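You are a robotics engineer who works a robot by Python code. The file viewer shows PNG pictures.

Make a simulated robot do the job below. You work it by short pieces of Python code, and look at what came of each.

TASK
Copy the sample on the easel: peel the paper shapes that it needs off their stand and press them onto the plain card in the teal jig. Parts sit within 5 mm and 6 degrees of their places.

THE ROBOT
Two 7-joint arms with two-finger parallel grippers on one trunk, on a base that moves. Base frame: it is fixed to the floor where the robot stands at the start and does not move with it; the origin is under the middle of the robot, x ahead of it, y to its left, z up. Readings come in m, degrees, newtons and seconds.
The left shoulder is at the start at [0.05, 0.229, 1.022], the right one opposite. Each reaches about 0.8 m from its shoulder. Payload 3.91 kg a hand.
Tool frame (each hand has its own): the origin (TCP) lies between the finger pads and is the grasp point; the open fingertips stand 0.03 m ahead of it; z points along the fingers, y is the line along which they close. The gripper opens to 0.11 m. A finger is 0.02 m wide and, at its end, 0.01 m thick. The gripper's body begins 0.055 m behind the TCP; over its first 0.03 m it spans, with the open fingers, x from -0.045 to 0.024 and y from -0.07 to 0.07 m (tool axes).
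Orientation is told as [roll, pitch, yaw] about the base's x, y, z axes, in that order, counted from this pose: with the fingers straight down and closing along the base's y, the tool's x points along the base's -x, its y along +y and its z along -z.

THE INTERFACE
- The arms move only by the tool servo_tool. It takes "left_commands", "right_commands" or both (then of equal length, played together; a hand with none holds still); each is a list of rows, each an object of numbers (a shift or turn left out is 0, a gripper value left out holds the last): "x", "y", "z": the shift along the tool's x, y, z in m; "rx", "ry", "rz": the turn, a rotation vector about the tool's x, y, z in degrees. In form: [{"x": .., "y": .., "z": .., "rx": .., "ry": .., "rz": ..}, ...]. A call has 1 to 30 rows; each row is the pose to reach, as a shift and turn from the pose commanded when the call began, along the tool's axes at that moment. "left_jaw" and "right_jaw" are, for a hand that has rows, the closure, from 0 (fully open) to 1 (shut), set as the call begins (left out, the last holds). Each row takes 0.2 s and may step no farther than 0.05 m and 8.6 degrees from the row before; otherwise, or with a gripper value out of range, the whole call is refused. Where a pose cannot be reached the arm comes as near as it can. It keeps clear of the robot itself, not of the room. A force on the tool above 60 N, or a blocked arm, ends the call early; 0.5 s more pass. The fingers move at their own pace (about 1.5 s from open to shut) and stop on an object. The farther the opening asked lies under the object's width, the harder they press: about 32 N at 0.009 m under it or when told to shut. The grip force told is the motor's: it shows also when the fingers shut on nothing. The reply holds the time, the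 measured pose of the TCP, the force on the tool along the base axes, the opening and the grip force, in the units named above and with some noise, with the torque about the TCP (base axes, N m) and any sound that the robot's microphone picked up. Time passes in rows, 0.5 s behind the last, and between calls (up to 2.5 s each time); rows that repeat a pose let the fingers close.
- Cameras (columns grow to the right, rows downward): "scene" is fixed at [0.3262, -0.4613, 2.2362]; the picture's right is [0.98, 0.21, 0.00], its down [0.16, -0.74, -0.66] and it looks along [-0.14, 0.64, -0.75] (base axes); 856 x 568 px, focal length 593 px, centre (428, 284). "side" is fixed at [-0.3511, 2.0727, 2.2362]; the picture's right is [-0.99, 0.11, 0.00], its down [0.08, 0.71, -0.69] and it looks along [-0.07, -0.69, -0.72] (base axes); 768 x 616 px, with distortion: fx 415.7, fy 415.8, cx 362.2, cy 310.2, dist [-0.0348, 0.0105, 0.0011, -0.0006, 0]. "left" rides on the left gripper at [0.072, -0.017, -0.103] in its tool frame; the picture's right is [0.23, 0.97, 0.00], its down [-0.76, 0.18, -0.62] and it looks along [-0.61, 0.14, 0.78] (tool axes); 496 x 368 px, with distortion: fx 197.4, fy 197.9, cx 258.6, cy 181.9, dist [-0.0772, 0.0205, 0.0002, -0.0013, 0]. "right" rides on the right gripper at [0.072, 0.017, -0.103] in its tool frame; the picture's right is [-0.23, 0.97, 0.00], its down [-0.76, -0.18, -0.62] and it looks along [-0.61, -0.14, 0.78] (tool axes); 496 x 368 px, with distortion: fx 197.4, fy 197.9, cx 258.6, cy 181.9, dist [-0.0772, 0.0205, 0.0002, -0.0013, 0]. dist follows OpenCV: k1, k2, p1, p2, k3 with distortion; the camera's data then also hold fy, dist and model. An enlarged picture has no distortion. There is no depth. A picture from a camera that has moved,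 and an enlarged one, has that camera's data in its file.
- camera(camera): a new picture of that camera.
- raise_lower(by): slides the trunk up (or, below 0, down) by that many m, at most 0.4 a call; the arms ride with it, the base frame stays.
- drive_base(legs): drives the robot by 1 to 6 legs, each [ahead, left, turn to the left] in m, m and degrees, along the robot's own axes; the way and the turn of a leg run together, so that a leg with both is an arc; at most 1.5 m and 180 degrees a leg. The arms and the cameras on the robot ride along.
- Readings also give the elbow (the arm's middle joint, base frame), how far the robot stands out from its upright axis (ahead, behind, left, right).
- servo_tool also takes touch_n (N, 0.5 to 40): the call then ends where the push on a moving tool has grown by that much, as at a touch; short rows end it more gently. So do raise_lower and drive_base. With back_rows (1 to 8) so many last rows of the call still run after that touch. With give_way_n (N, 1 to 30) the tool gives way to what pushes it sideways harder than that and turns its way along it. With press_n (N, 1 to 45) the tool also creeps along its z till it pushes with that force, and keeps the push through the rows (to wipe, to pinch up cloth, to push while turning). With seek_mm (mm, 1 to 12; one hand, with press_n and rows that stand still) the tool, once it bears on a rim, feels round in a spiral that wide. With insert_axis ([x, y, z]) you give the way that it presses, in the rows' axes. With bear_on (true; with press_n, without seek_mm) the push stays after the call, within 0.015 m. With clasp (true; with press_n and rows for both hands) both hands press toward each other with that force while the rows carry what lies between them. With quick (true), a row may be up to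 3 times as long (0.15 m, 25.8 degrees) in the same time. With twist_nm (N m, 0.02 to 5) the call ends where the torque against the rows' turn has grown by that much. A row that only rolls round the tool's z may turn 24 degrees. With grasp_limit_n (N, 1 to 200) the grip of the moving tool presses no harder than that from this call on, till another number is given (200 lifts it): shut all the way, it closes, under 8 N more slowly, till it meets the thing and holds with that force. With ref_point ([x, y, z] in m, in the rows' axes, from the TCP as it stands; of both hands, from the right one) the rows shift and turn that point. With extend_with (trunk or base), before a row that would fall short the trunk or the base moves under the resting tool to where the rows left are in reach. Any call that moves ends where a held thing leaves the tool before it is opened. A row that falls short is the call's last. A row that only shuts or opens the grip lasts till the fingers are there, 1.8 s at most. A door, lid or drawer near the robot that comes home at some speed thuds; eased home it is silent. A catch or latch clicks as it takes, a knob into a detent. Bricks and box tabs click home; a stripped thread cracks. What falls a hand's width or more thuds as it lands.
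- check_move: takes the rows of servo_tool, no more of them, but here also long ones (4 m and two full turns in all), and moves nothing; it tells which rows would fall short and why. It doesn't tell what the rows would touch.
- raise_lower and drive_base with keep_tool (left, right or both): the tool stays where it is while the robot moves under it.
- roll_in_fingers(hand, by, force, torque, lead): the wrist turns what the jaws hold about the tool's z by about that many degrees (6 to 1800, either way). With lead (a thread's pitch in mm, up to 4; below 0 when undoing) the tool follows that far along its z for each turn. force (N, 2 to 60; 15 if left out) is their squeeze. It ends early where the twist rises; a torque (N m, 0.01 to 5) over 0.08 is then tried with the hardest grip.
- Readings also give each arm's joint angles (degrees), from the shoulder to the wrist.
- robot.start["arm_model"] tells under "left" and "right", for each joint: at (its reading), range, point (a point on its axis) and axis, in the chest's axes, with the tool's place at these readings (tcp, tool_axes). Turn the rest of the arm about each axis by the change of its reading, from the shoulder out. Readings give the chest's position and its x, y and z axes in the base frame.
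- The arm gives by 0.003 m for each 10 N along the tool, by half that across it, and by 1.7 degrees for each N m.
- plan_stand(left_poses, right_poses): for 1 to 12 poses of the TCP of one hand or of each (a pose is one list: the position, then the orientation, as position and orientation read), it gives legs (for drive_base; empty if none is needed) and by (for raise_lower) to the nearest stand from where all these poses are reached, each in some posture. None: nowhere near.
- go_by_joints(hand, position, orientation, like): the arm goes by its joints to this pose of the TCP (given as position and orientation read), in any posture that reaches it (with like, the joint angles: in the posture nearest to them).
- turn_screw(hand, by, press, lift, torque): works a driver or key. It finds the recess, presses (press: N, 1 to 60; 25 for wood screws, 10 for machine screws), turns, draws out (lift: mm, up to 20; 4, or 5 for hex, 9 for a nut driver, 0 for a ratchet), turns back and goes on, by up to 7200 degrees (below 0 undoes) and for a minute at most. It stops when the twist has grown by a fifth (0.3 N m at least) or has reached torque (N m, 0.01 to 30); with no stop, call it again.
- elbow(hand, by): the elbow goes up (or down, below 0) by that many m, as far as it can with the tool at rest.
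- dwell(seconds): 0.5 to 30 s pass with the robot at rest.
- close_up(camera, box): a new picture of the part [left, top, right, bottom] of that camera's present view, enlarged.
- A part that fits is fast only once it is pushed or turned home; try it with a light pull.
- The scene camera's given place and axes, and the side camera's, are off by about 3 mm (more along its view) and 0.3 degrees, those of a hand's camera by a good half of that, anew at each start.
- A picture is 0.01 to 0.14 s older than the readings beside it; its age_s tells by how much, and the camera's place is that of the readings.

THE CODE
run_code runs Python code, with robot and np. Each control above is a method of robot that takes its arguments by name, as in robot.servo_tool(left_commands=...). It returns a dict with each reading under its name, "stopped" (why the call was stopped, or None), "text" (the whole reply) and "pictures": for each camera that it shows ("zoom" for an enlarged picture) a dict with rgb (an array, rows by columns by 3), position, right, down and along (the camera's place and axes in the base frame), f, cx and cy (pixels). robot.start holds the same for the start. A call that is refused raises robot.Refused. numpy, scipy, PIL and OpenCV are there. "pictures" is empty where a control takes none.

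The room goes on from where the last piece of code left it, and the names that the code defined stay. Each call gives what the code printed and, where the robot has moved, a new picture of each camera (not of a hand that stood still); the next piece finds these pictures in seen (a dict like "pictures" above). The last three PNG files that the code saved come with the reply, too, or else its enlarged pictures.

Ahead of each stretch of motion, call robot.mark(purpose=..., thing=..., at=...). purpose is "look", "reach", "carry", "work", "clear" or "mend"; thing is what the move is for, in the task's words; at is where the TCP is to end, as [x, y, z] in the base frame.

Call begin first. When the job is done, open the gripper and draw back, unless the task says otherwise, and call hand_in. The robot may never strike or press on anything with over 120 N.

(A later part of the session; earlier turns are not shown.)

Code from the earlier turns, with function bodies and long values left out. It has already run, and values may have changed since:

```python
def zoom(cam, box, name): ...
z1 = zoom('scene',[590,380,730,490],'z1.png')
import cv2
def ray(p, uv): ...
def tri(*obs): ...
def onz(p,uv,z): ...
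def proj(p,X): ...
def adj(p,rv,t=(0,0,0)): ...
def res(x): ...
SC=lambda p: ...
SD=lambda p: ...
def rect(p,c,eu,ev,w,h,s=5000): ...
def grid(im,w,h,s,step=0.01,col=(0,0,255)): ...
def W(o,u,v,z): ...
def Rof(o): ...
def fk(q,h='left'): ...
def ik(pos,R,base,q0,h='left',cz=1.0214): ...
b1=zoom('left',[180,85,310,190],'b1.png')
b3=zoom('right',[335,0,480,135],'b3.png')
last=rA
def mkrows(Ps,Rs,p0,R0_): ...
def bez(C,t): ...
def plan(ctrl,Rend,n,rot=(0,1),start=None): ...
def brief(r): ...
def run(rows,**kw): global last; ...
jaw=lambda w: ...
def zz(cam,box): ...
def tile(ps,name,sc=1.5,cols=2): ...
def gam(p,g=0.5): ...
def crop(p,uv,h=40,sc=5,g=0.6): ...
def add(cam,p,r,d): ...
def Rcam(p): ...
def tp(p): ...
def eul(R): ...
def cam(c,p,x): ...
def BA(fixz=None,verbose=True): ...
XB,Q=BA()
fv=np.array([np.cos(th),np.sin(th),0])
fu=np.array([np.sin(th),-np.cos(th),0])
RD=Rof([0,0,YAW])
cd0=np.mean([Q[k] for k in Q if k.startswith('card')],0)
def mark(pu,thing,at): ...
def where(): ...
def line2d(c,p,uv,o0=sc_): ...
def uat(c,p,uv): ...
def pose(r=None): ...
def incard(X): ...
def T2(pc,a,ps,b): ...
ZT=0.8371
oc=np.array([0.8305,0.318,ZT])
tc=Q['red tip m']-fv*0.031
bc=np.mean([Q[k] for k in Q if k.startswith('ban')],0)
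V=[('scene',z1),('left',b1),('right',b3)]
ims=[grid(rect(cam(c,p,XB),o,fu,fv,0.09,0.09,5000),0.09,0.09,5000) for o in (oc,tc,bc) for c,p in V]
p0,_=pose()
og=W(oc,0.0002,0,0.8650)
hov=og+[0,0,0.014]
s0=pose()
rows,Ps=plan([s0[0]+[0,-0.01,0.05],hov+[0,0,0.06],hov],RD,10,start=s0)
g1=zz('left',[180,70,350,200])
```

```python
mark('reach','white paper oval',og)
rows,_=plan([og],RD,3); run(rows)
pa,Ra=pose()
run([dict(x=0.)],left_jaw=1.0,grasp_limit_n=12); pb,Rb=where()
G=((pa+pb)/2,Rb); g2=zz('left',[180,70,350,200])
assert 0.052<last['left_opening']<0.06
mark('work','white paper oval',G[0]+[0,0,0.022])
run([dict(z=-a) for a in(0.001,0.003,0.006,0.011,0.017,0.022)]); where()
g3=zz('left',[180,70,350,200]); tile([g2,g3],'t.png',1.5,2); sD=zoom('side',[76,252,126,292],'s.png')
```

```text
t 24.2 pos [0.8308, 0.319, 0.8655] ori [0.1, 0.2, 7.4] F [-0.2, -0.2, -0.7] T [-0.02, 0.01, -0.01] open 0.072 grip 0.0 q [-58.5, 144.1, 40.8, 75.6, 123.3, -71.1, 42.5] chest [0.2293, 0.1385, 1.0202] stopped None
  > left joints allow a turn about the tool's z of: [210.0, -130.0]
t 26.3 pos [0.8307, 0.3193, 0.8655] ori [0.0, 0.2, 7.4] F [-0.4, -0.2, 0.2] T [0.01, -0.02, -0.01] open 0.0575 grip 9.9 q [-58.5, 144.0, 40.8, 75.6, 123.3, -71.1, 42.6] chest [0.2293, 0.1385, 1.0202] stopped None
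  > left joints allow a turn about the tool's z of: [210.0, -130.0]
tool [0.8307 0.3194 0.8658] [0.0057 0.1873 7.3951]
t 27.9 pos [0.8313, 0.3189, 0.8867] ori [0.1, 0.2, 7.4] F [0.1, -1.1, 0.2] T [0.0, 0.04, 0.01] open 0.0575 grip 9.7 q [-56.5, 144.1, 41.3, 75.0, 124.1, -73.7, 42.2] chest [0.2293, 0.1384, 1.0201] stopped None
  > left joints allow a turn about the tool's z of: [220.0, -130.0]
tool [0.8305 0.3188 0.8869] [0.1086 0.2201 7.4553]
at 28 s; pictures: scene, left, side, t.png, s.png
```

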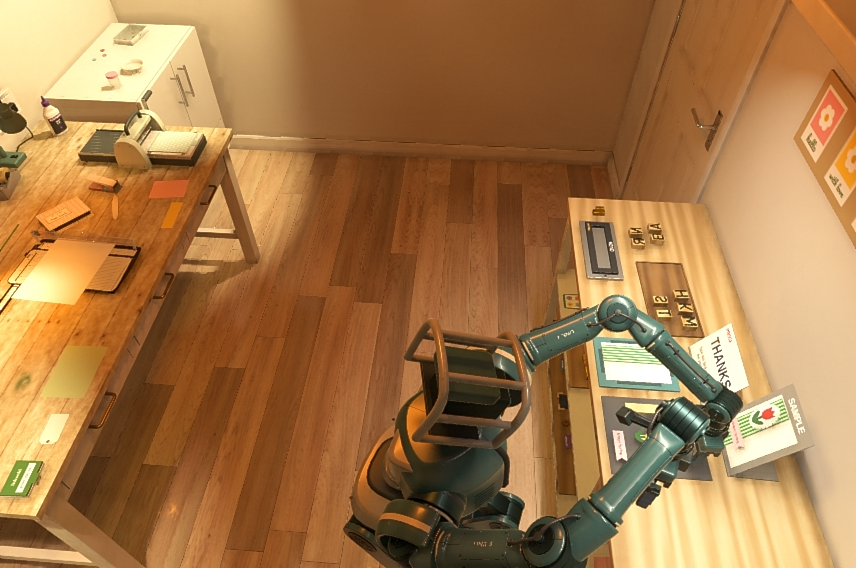

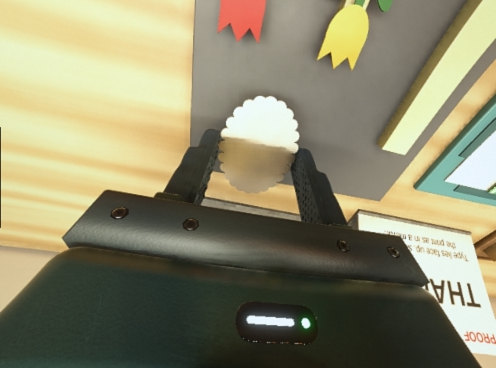

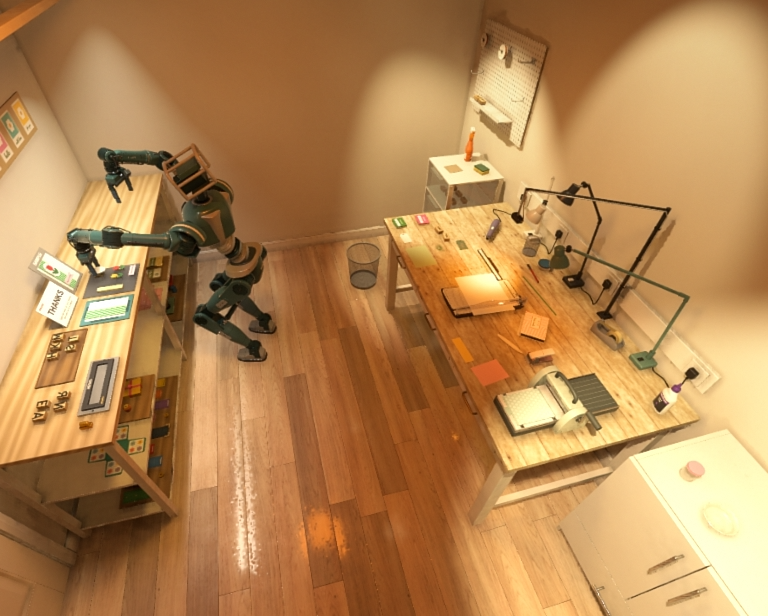

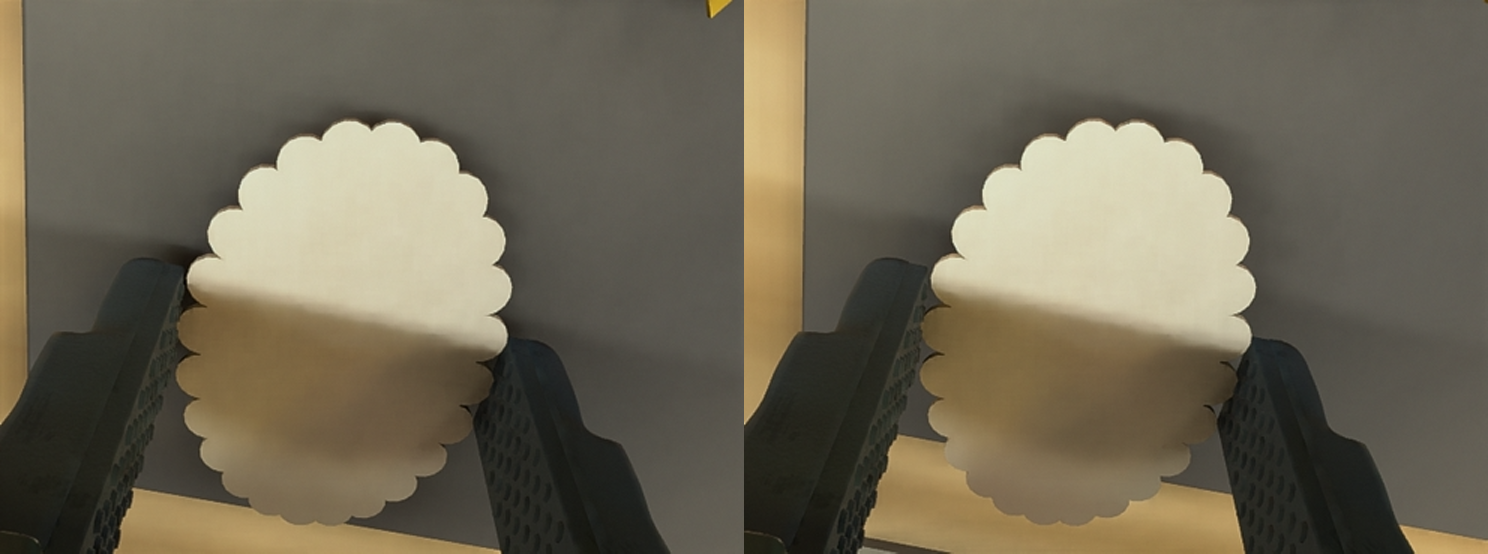

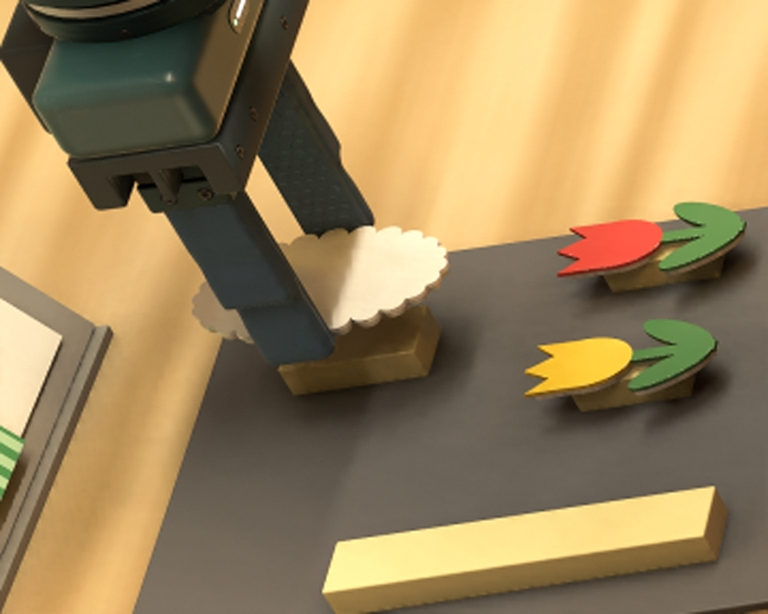

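```python
tgt=W(cd0,-.0235,0.036,0.8637)+[0.0002,0.0007,0]; hov=tgt+[0,0,0.007]; print(tgt)
mark('carry','white paper oval',tgt)
s0=pose()
rows,Ps=plan([s0[0]+[-0.01,0.04,0.02],hov+[0,0,0.045],hov],Rof([0.05,0.3,7.5]),10,start=s0)
rJ=run(rows); where()
def cardview(h,o=(-.0235,.036),w=0.1,name='t.png'):
    a=zz('scene',[585,325,690,400]); b=zz('side',[74,285,140,335]); c=zz('left',[150,40,380,210])
    cen=W(cd0,o[0],o[1],cd0[2]+h)
    tile([grid(rect(cam(k,p,XB),cen,fu,fv,w,w,480/w),w,w,480/w) for k,p in(('scene',a),('side',b),('left',c))],name,1,3); return a,b,c
_=cardview(0.015)
```

```text
[0.7424 0.6083 0.8637]
t 30.2 pos [0.7429, 0.611, 0.8705] ori [0.0, 0.2, 7.4] F [0.0, -0.3, 0.3] T [0.02, 0.03, -0.02] open 0.0575 grip 9.8 q [-29.6, 103.2, 23.6, 80.6, 102.3, -85.5, 15.7] chest [0.2293, 0.1385, 1.0202] stopped None
  > left joints allow a turn about the tool's z of: [180.0, -160.0]
tool [0.7433 0.61   0.8702] [0.1057 0.2149 7.4032]
at 30 s; pictures: scene, left, side, t.png
```

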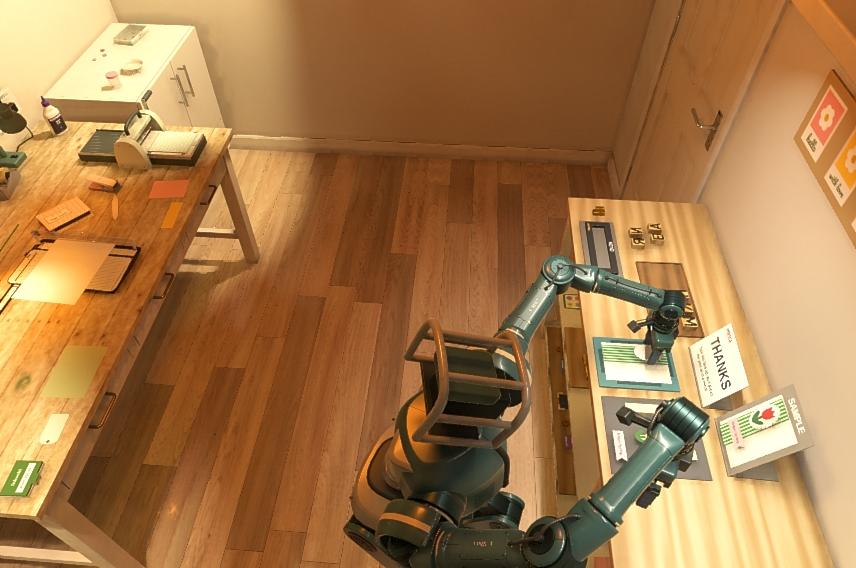

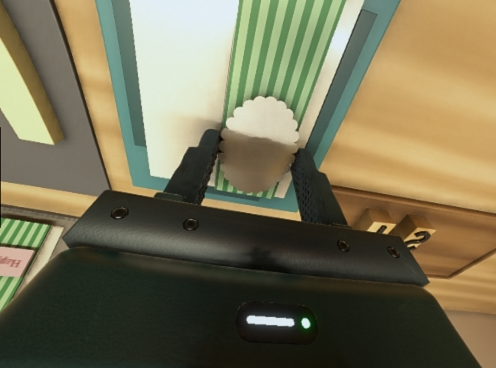

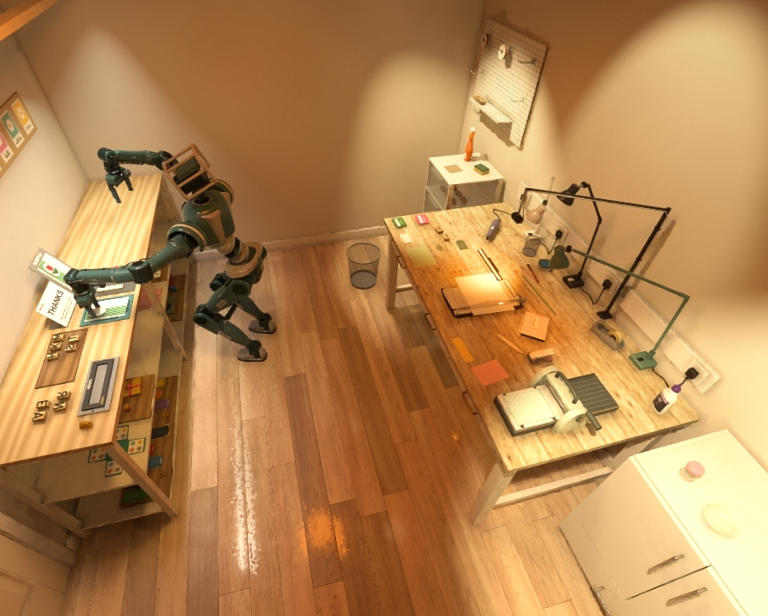

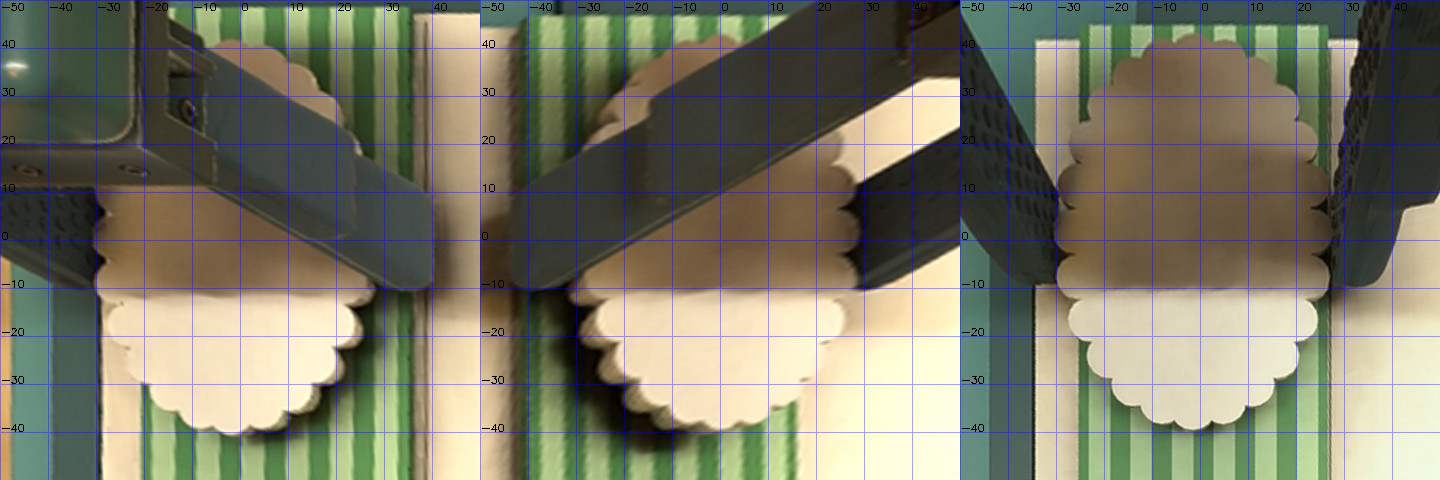

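```python
mark('carry','white paper oval',tgt)
rows=[dict(x=0.0005,y=-0.0008,z=0.002)]+[dict(x=0.0009,y=-0.0013,z=z) for z in (0.004,0.0055,0.0065,0.0075,0.0085,0.0095,0.0105)]
rK=run(rows,touch_n=4); p0,_=where()
_=cardview(0.008,name='t0.png')
assert rK['stopped']
def release_press(thing,open_w,press_w,dx=0.,dy=0.):
    p0,R=pose()
    mark('clear',thing,p0+[0,0,0.009])
    run([dict(z=0.),dict(z=-0.004),dict(z=-0.009)],left_jaw=jaw(open_w),grasp_limit_n=200)
    mark('work',thing,p0+[0,0,0.0035]+R@np.array([dx,dy,0]))
    run([dict(x=dx*a,y=dy*a,z=z) for a,z in((0.3,0.0005),(0.75,0.0015),(1,0.003))],left_jaw=jaw(press_w))
    run([dict(z=0.)]*8,press_n=15); where()
release_press('white paper oval',0.065,0.02)
_=cardview(0.008)
```

```text
t 32.5 pos [0.7433, 0.6072, 0.8637] ori [0.2, 0.2, 7.4] F [0.4, -1.3, 0.2] T [0.05, -0.02, 0.01] open 0.0575 grip 9.7 q [-29.8, 102.8, 23.2, 81.5, 101.9, -84.7, 16.4] chest [0.2293, 0.1384, 1.0201] stopped stopped in row 8 (left hand): the force on the tool changed by as much as was asked; the commanded pose now lies on the row's line, as far along as the tool got
  > left joints allow a turn about the tool's z of: [180.0, -160.0]
  > stopped in row 8 (left hand): the force on the tool changed by as much as was asked; the commanded pose now lies on the row's line, as far along as the tool got
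tool [0.7433 0.607  0.8633] [0.2065 0.2033 7.4823]
t 33.8 pos [0.7425, 0.6073, 0.8727] ori [0.2, 0.2, 7.4] F [0.5, 0.3, -0.5] T [0.05, -0.02, 0.0] open 0.0653 grip 0.1 q [-28.7, 103.0, 23.3, 81.4, 101.9, -86.0, 16.4] chest [0.2293, 0.1385, 1.0202] stopped None
  > left joints allow a turn about the tool's z of: [180.0, -160.0]
t 35.3 pos [0.7422, 0.6073, 0.8691] ori [0.2, 0.2, 7.5] F [0.0, 0.2, 0.6] T [-0.05, -0.01, -0.01] open 0.0198 grip 0.1 q [-29.1, 103.0, 23.2, 81.4, 102.0, -85.5, 16.4] chest [0.2293, 0.1385, 1.0202] stopped None
  > left joints allow a turn about the tool's z of: [180.0, -160.0]
t 37.1 pos [0.7432, 0.6064, 0.8671] ori [0.2, -0.2, 7.3] F [-2.0, 2.6, 14.0] T [-0.07, 0.15, -0.01] open 0.0199 grip 0.1 q [-29.8, 103.2, 23.3, 81.2, 102.3, -84.7, 16.2] chest [0.2286, 0.1378, 1.0206] stopped None
  > left joints allow a turn about the tool's z of: [180.0, -160.0]
tool [0.7434 0.6058 0.867 ] [ 0.199  -0.1124  7.3137]
at 37 s; pictures: scene, left, side, t0.png, t.png
```

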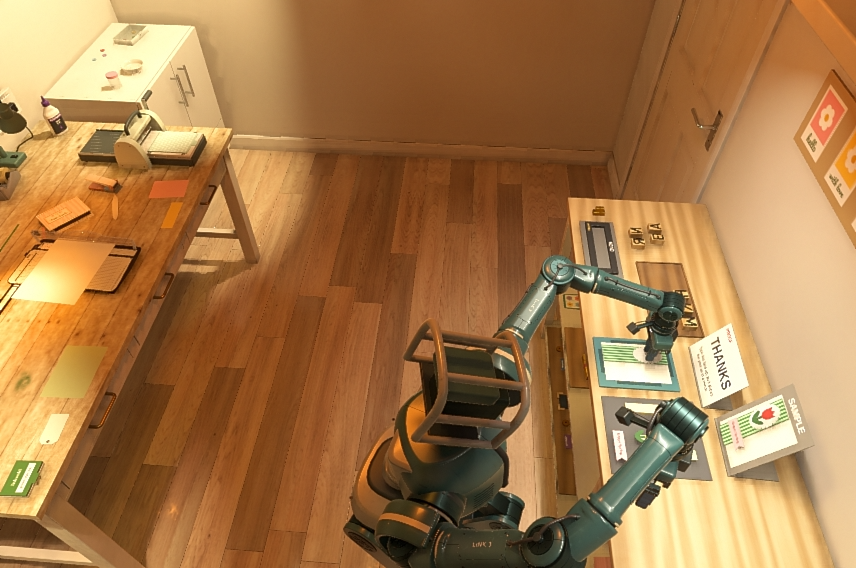

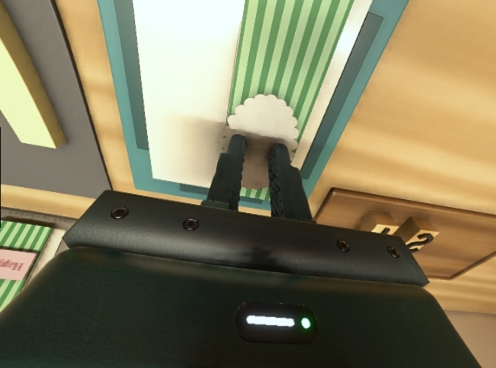

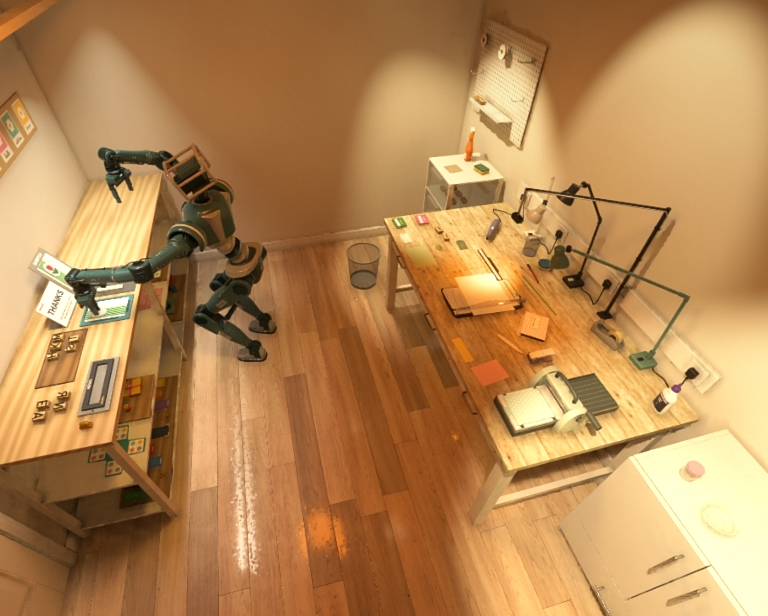

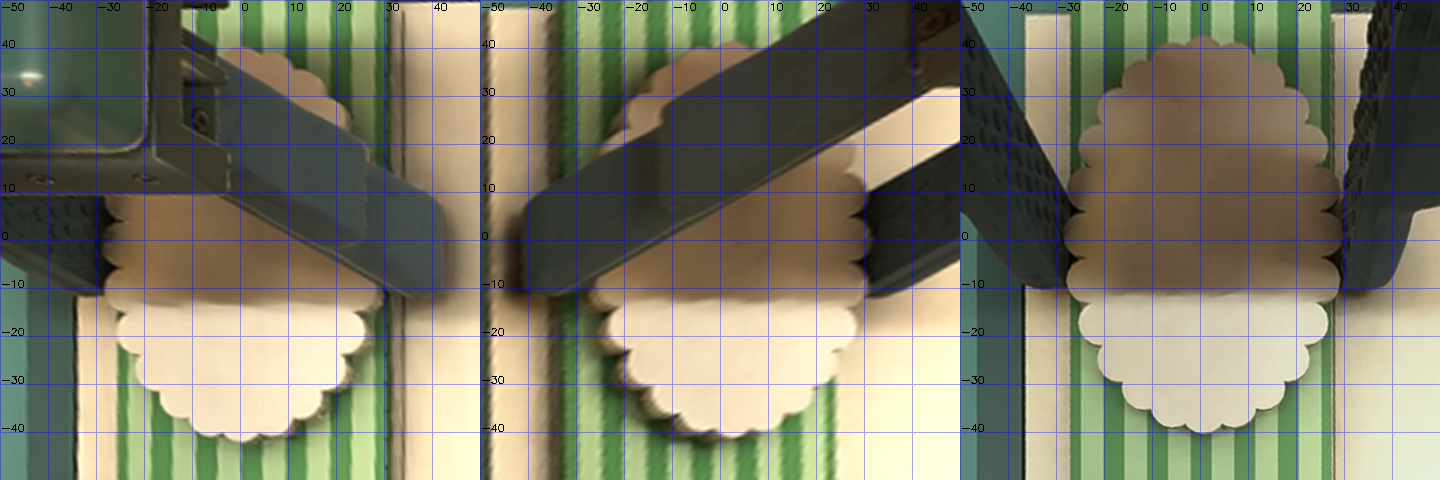

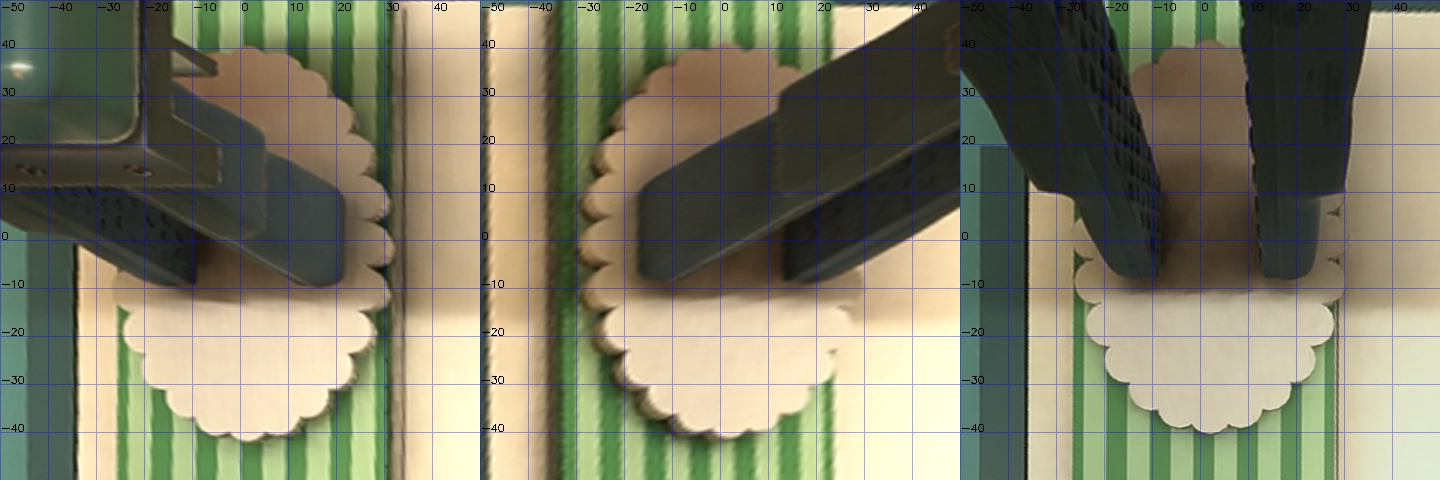

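```python
p0,_=pose()
mark('clear','white paper oval',p0+[0,0,0.008])
run([dict(z=-0.005),dict(z=-0.014)])
tg=W(tc,0,0.016,0.8655)+[0,0.0005,0]; hov=tg+[0,0,0.014]
mark('reach','red paper tulip',tg)
s0=pose()
rows,Ps=plan([s0[0]+[0,-0.01,0.045],hov+[0,0,0.06],hov],RD,10,start=s0)
print(robot.check_move(left_commands=rows)['text'],tg)
rI=run(rows,left_jaw=jaw(0.04)); where()
g1=zz('left',[180,60,350,190]); 
tile([g1,grid(rect(cam('left',g1,XB),tc,fu,fv,0.09,0.09,5000),0.09,0.09,5000)],'t.png',1.4,2)
```

```text
t 37.9 pos [0.7423, 0.6074, 0.8737] ori [0.2, 0.1, 7.4] F [-0.4, 0.0, 0.1] T [-0.01, -0.01, 0.01] open 0.0203 grip 0.1 q [-28.7, 103.3, 23.2, 81.2, 102.3, -86.0, 16.3] chest [0.2288, 0.1392, 1.0203] stopped None
  > left joints allow a turn about the tool's z of: [180.0, -160.0]
every row is in reach [0.7558 0.2812 0.8655]
Traceback (most recent call last):
  File "code29", line 10, in <module>
    rI=run(rows,left_jaw=jaw(0.04)); where()
  File "code11", line 30, in run
    last=robot.servo_tool(left_commands=rows,**kw); brief(last); return last
Refused: row 6 steps farther than a row can; nothing moved
at 38 s; pictures: scene, left, side
```

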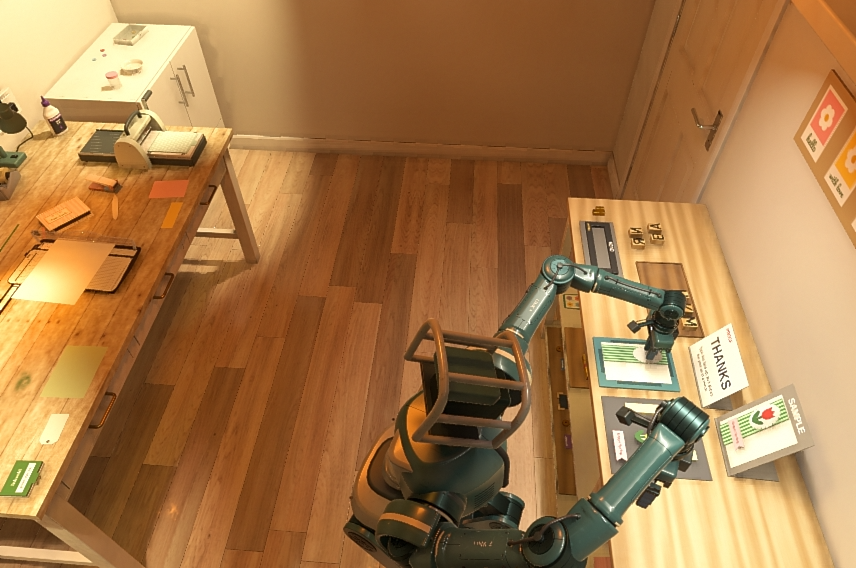

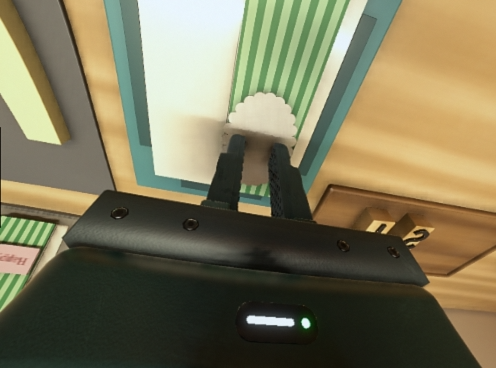

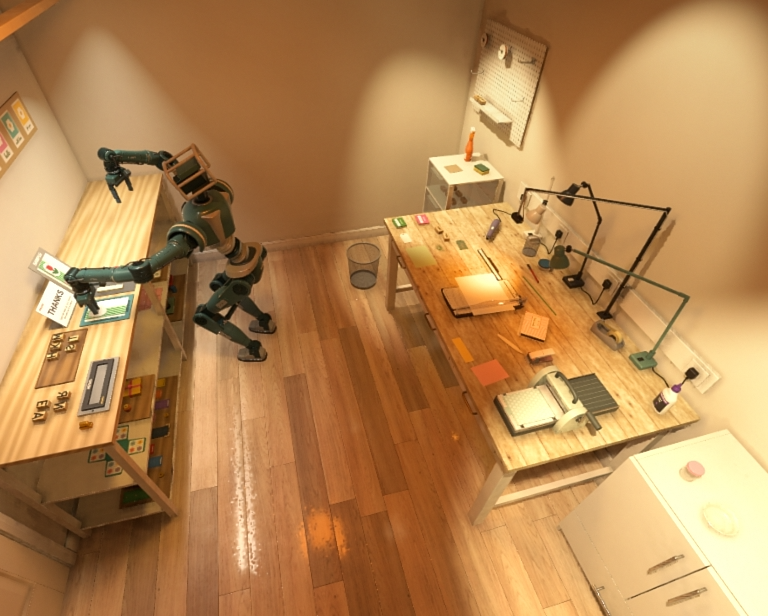

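```python
mark('reach','red paper tulip',tg)
rows,Ps=plan([s0[0]+[0,-0.01,0.045],hov+[0,0,0.06],hov],RD,11,start=s0)
rI=run(rows,left_jaw=jaw(0.04)); where()
g1=zz('left',[180,60,350,190]); 
tile([g1,grid(rect(cam('left',g1,XB),tc,fu,fv,0.09,0.09,5000),0.09,0.09,5000)],'t.png',1.4,2)
```

```text
t 40.5 pos [0.7556, 0.2803, 0.8804] ori [0.1, 0.0, 7.4] F [0.4, 1.0, -0.2] T [0.02, 0.05, -0.01] open 0.0402 grip 0.0 q [-48.5, 142.3, 38.9, 96.5, 121.7, -67.3, 57.3] chest [0.2289, 0.1393, 1.0205] stopped None
  > left joints allow a turn about the tool's z of: [230.0, -110.0]
tool [0.7552 0.2804 0.8803] [-0.0325  0.056   7.4477]
at 41 s; pictures: scene, left, side, t.png
```

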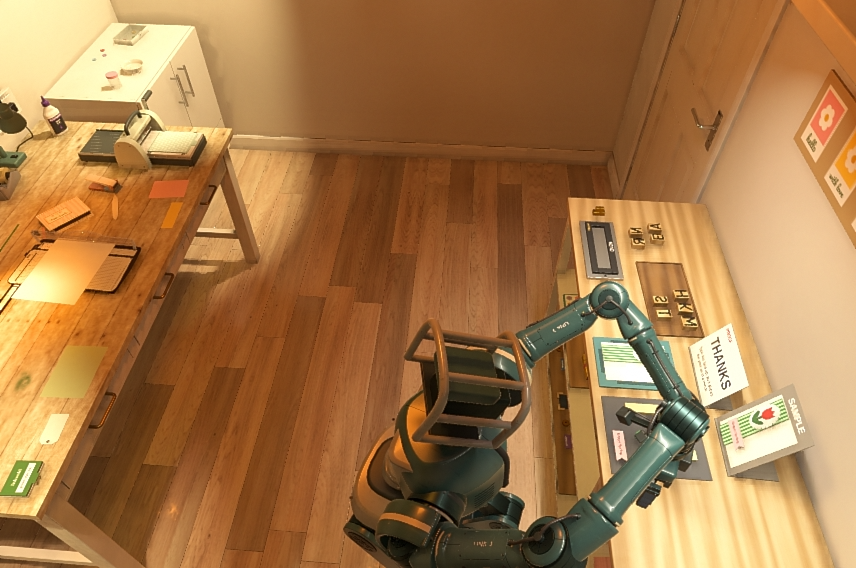

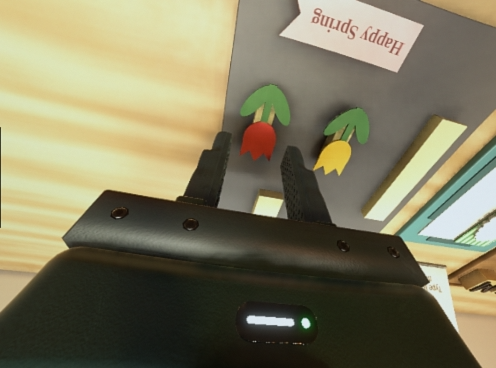

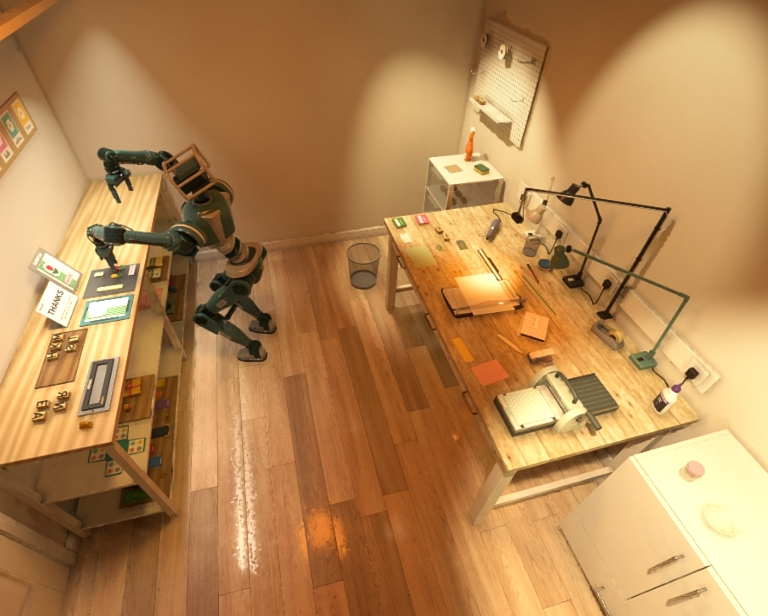

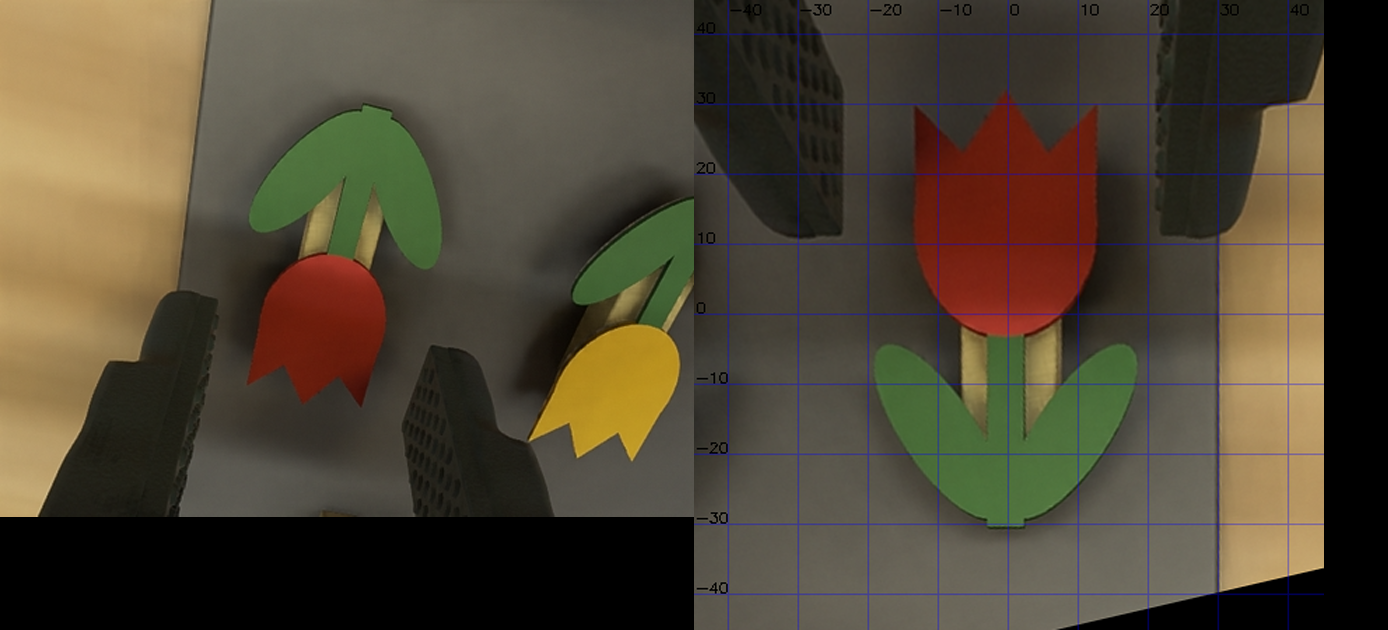

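```python
mark('reach','red paper tulip',tg)
run([dict(x=-0.0005,z=0.004),dict(x=-0.0012,y=0.0002,z=0.011),dict(x=-0.0015,y=0.0003,z=0.0147)])
pa,Ra=pose()
run([dict(x=0.)],left_jaw=1.0,grasp_limit_n=15); pb,Rb=where()
G=((pa+pb)/2,Rb); g2=zz('left',[190,70,340,185])
tile([g2],'t.png',1.5,1)
assert 0.022<last['left_opening']<0.036
mark('work','red paper tulip',G[0]+[0,0,0.022])
run([dict(z=-a) for a in(0.001,0.003,0.006,0.011,0.017,0.022)]); where()
g3=zz('left',[190,70,340,185]); tile([gam(g2,.7),gam(g3,.7)],'t.png',1.5,2); sD=zoom('side',[96,250,140,286],'s.png')
```

```text
t 41.5 pos [0.7573, 0.2813, 0.8649] ori [0.0, 0.0, 7.4] F [0.6, 0.2, 0.1] T [0.01, 0.01, 0.02] open 0.0402 grip 0.2 q [-50.2, 142.5, 38.3, 96.3, 120.7, -65.4, 57.4] chest [0.2289, 0.1394, 1.0205] stopped None
  > left joints allow a turn about the tool's z of: [230.0, -110.0]
t 43.0 pos [0.7568, 0.2829, 0.8656] ori [0.1, 0.0, 7.4] F [-0.8, -0.1, 0.1] T [0.03, -0.02, -0.01] open 0.0254 grip 15.4 q [-50.1, 142.5, 38.3, 96.3, 120.8, -65.5, 57.5] chest [0.2289, 0.1394, 1.0204] stopped None
  > left joints allow a turn about the tool's z of: [230.0, -110.0]
tool [0.7566 0.2817 0.8655] [0.0114 0.0533 7.4648]
t 44.5 pos [0.7566, 0.2831, 0.8885] ori [0.0, -0.1, 7.4] F [0.3, -0.1, 0.3] T [-0.03, 0.0, 0.05] open 0.0254 grip 15.1 q [-47.7, 142.1, 39.0, 96.1, 122.1, -68.3, 56.8] chest [0.2288, 0.1394, 1.0205] stopped None
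  > left joints allow a turn about the tool's z of: [230.0, -120.0]
tool [0.756  0.2825 0.8877] [-0.0383  0.022   7.478 ]
at 45 s; pictures: scene, left, side, t.png, s.png
```

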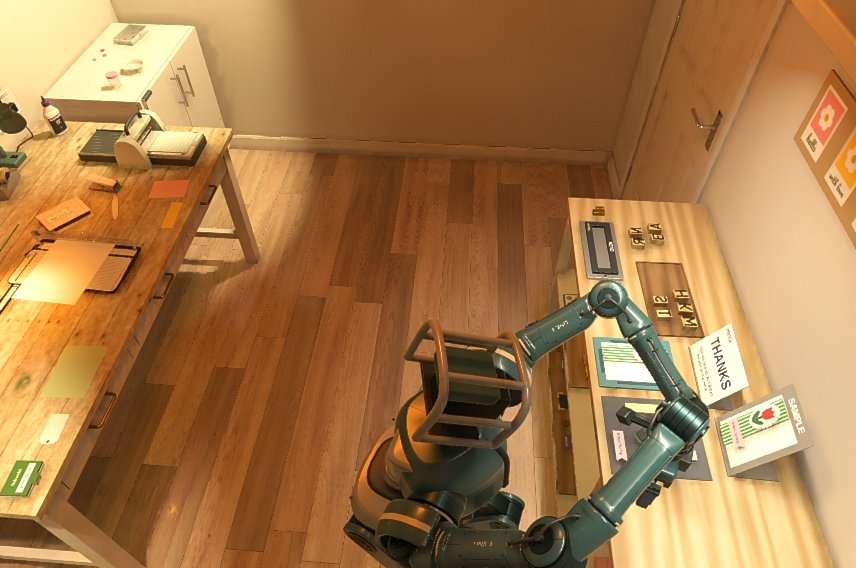

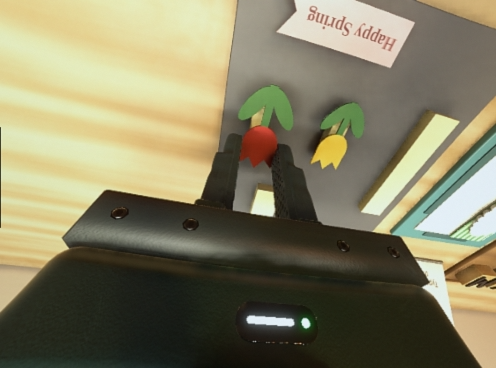

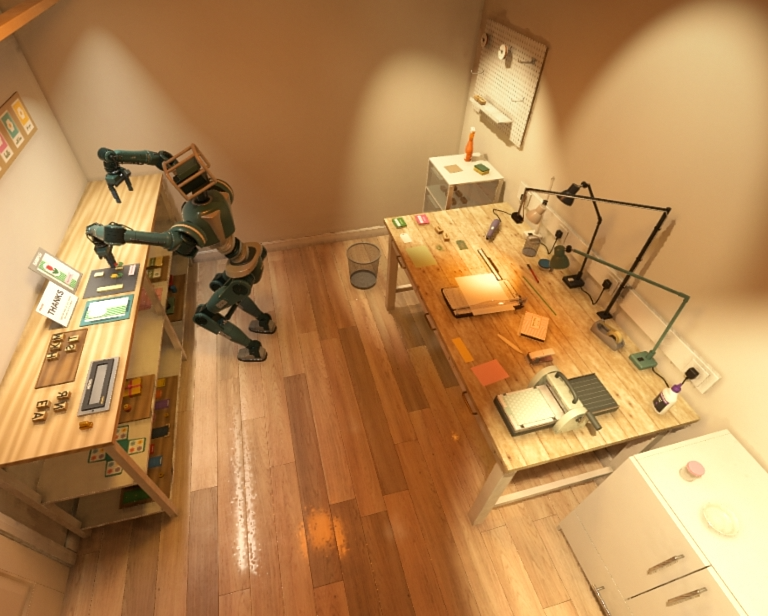

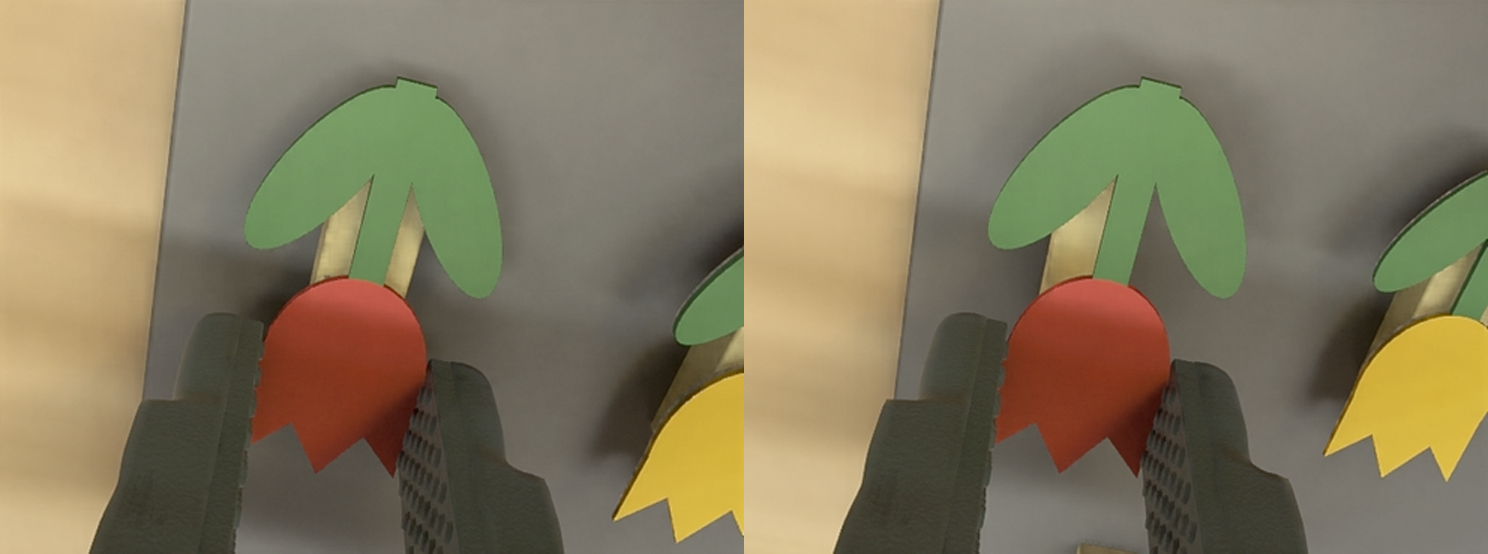

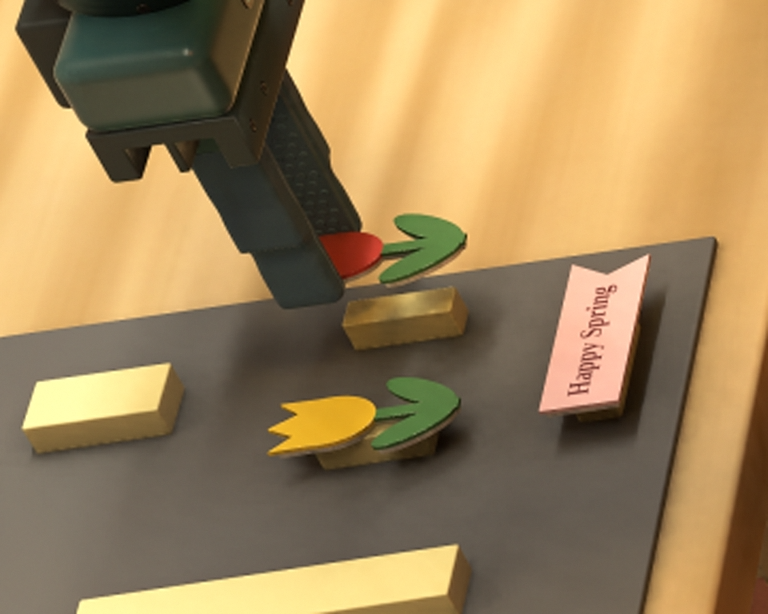

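```python
tgt=W(cd0,-.0232,0.036+0.0168,0.8675); hov=tgt+[0,0,0.007]; print(tgt)
mark('carry','red paper tulip',tgt)
s0=pose()
rows,Ps=plan([s0[0]+[0,0.04,0.02],hov+[0,0,0.045],hov],Rof([0.0,0.05,7.5]),11,start=s0)
rJ=run(rows); where()
_=cardview(0.019)
```

```text
[0.7589 0.6095 0.8675]
t 47.3 pos [0.7612, 0.6095, 0.872] ori [0.1, 0.0, 7.5] F [0.7, -0.6, -0.5] T [0.01, 0.01, -0.04] open 0.0254 grip 15.9 q [-34.4, 107.9, 24.2, 76.1, 107.2, -82.7, 13.7] chest [0.2289, 0.1393, 1.0207] stopped None
  > left joints allow a turn about the tool's z of: [180.0, -160.0]
tool [0.76   0.6086 0.8725] [-0.0023  0.085   7.5456]
at 47 s; pictures: scene, left, side, t.png
```

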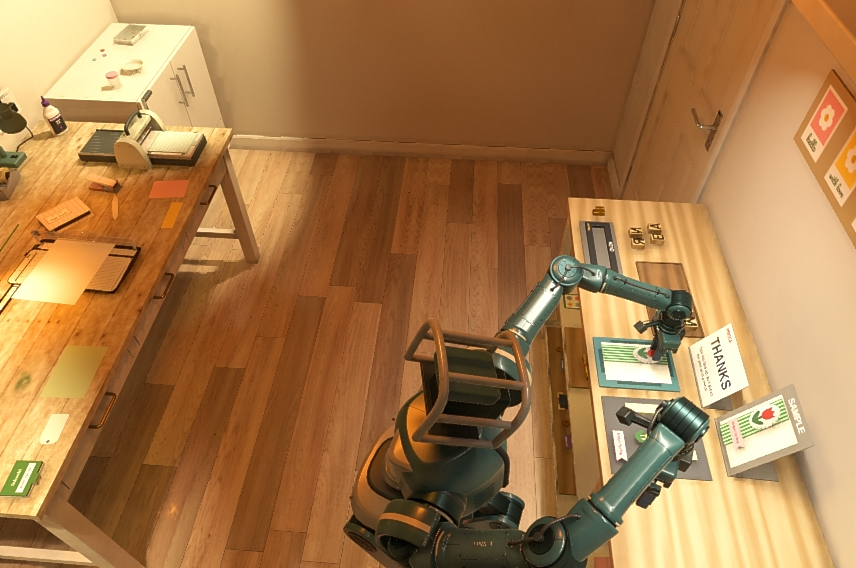

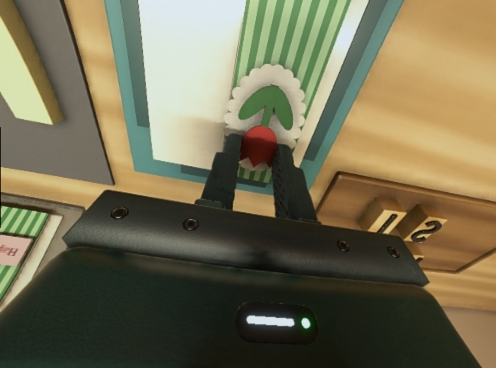

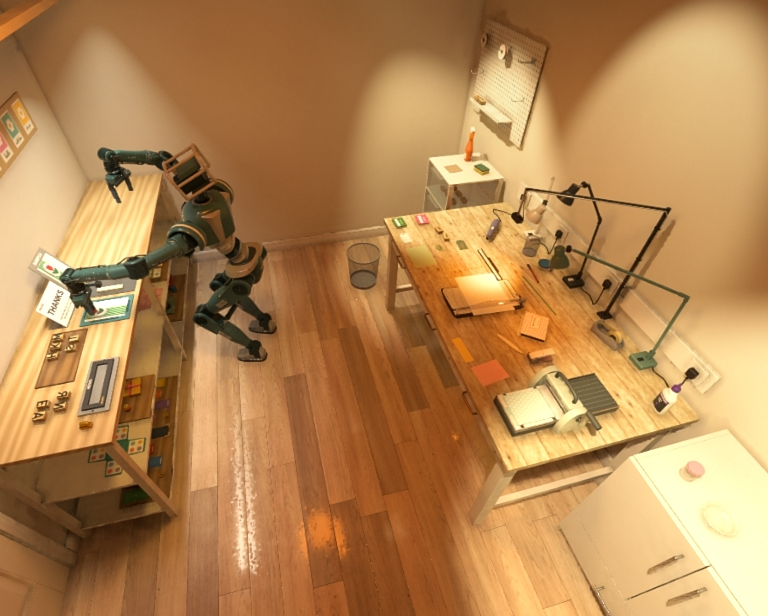

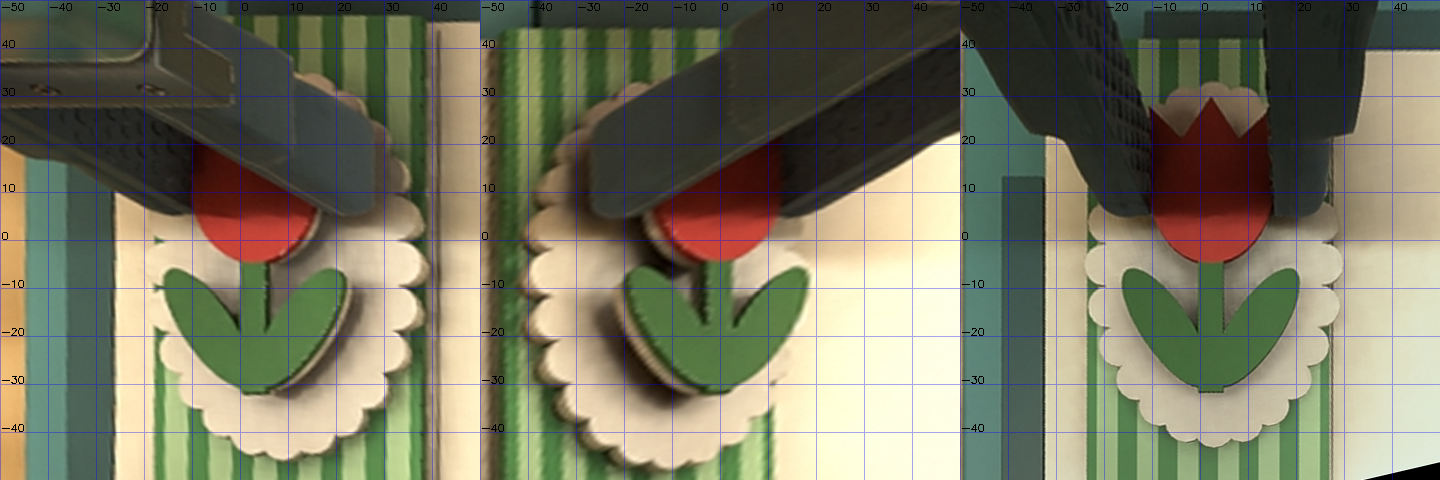

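```python
mark('carry','red paper tulip',tgt)
rows=[dict(y=0.0008,z=0.0015)]+[dict(y=0.0013,z=z) for z in (0.003,0.0042,0.0052,0.0062,0.0072,0.0082,0.0092)]
rK=run(rows,touch_n=4); p0,_=where()
_=cardview(0.012,name='t0.png')
assert rK['stopped']
release_press('red paper tulip',0.033,0.0,dx=0.012)
_=cardview(0.012)
```

```text
t 49.5 pos [0.7601, 0.6108, 0.8671] ori [0.1, 0.0, 7.4] F [-0.1, 1.0, 0.1] T [-0.01, 0.0, 0.0] open 0.0254 grip 15.9 q [-35.0, 107.7, 24.1, 76.1, 107.2, -82.0, 13.5] chest [0.2289, 0.1393, 1.0207] stopped stopped in row 8 (left hand): the force on the tool changed by as much as was asked; the commanded pose now lies on the row's line, as far along as the tool got
  > left joints allow a turn about the tool's z of: [180.0, -160.0]
  > stopped in row 8 (left hand): the force on the tool changed by as much as was asked; the commanded pose now lies on the row's line, as far along as the tool got
tool [0.7601 0.6104 0.8676] [0.0447 0.015  7.4882]
t 50.6 pos [0.7594, 0.6102, 0.8764] ori [0.1, -0.1, 7.4] F [0.5, 0.5, 0.3] T [-0.04, -0.01, -0.03] open 0.033 grip 0.0 q [-33.8, 107.8, 24.1, 76.0, 107.1, -83.2, 13.5] chest [0.2288, 0.1393, 1.0207] stopped None
  > left joints allow a turn about the tool's z of: [180.0, -160.0]
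t 51.6 pos [0.7474, 0.608, 0.873] ori [0.1, -0.1, 7.4] F [-0.6, 0.5, 0.0] T [-0.02, -0.01, -0.04] open 0.0001 grip 24.0 q [-29.8, 104.7, 22.8, 79.7, 103.9, -84.7, 15.4] chest [0.2289, 0.1393, 1.0207] stopped None
  > left joints allow a turn about the tool's z of: [180.0, -160.0]
t 53.4 pos [0.7486, 0.6089, 0.8714] ori [0.2, -0.1, 7.5] F [-2.5, 2.0, 15.1] T [0.03, 0.19, -0.03] open 0.0001 grip 24.0 q [-30.6, 105.0, 22.8, 79.5, 104.2, -83.9, 15.4] chest [0.2291, 0.1387, 1.02] stopped None
  > left joints allow a turn about the tool's z of: [180.0, -160.0]
tool [0.7482 0.6076 0.8714] [0.1803 0.0011 7.4822]
at 53 s; pictures: scene, left, side, t0.png, t.png
```

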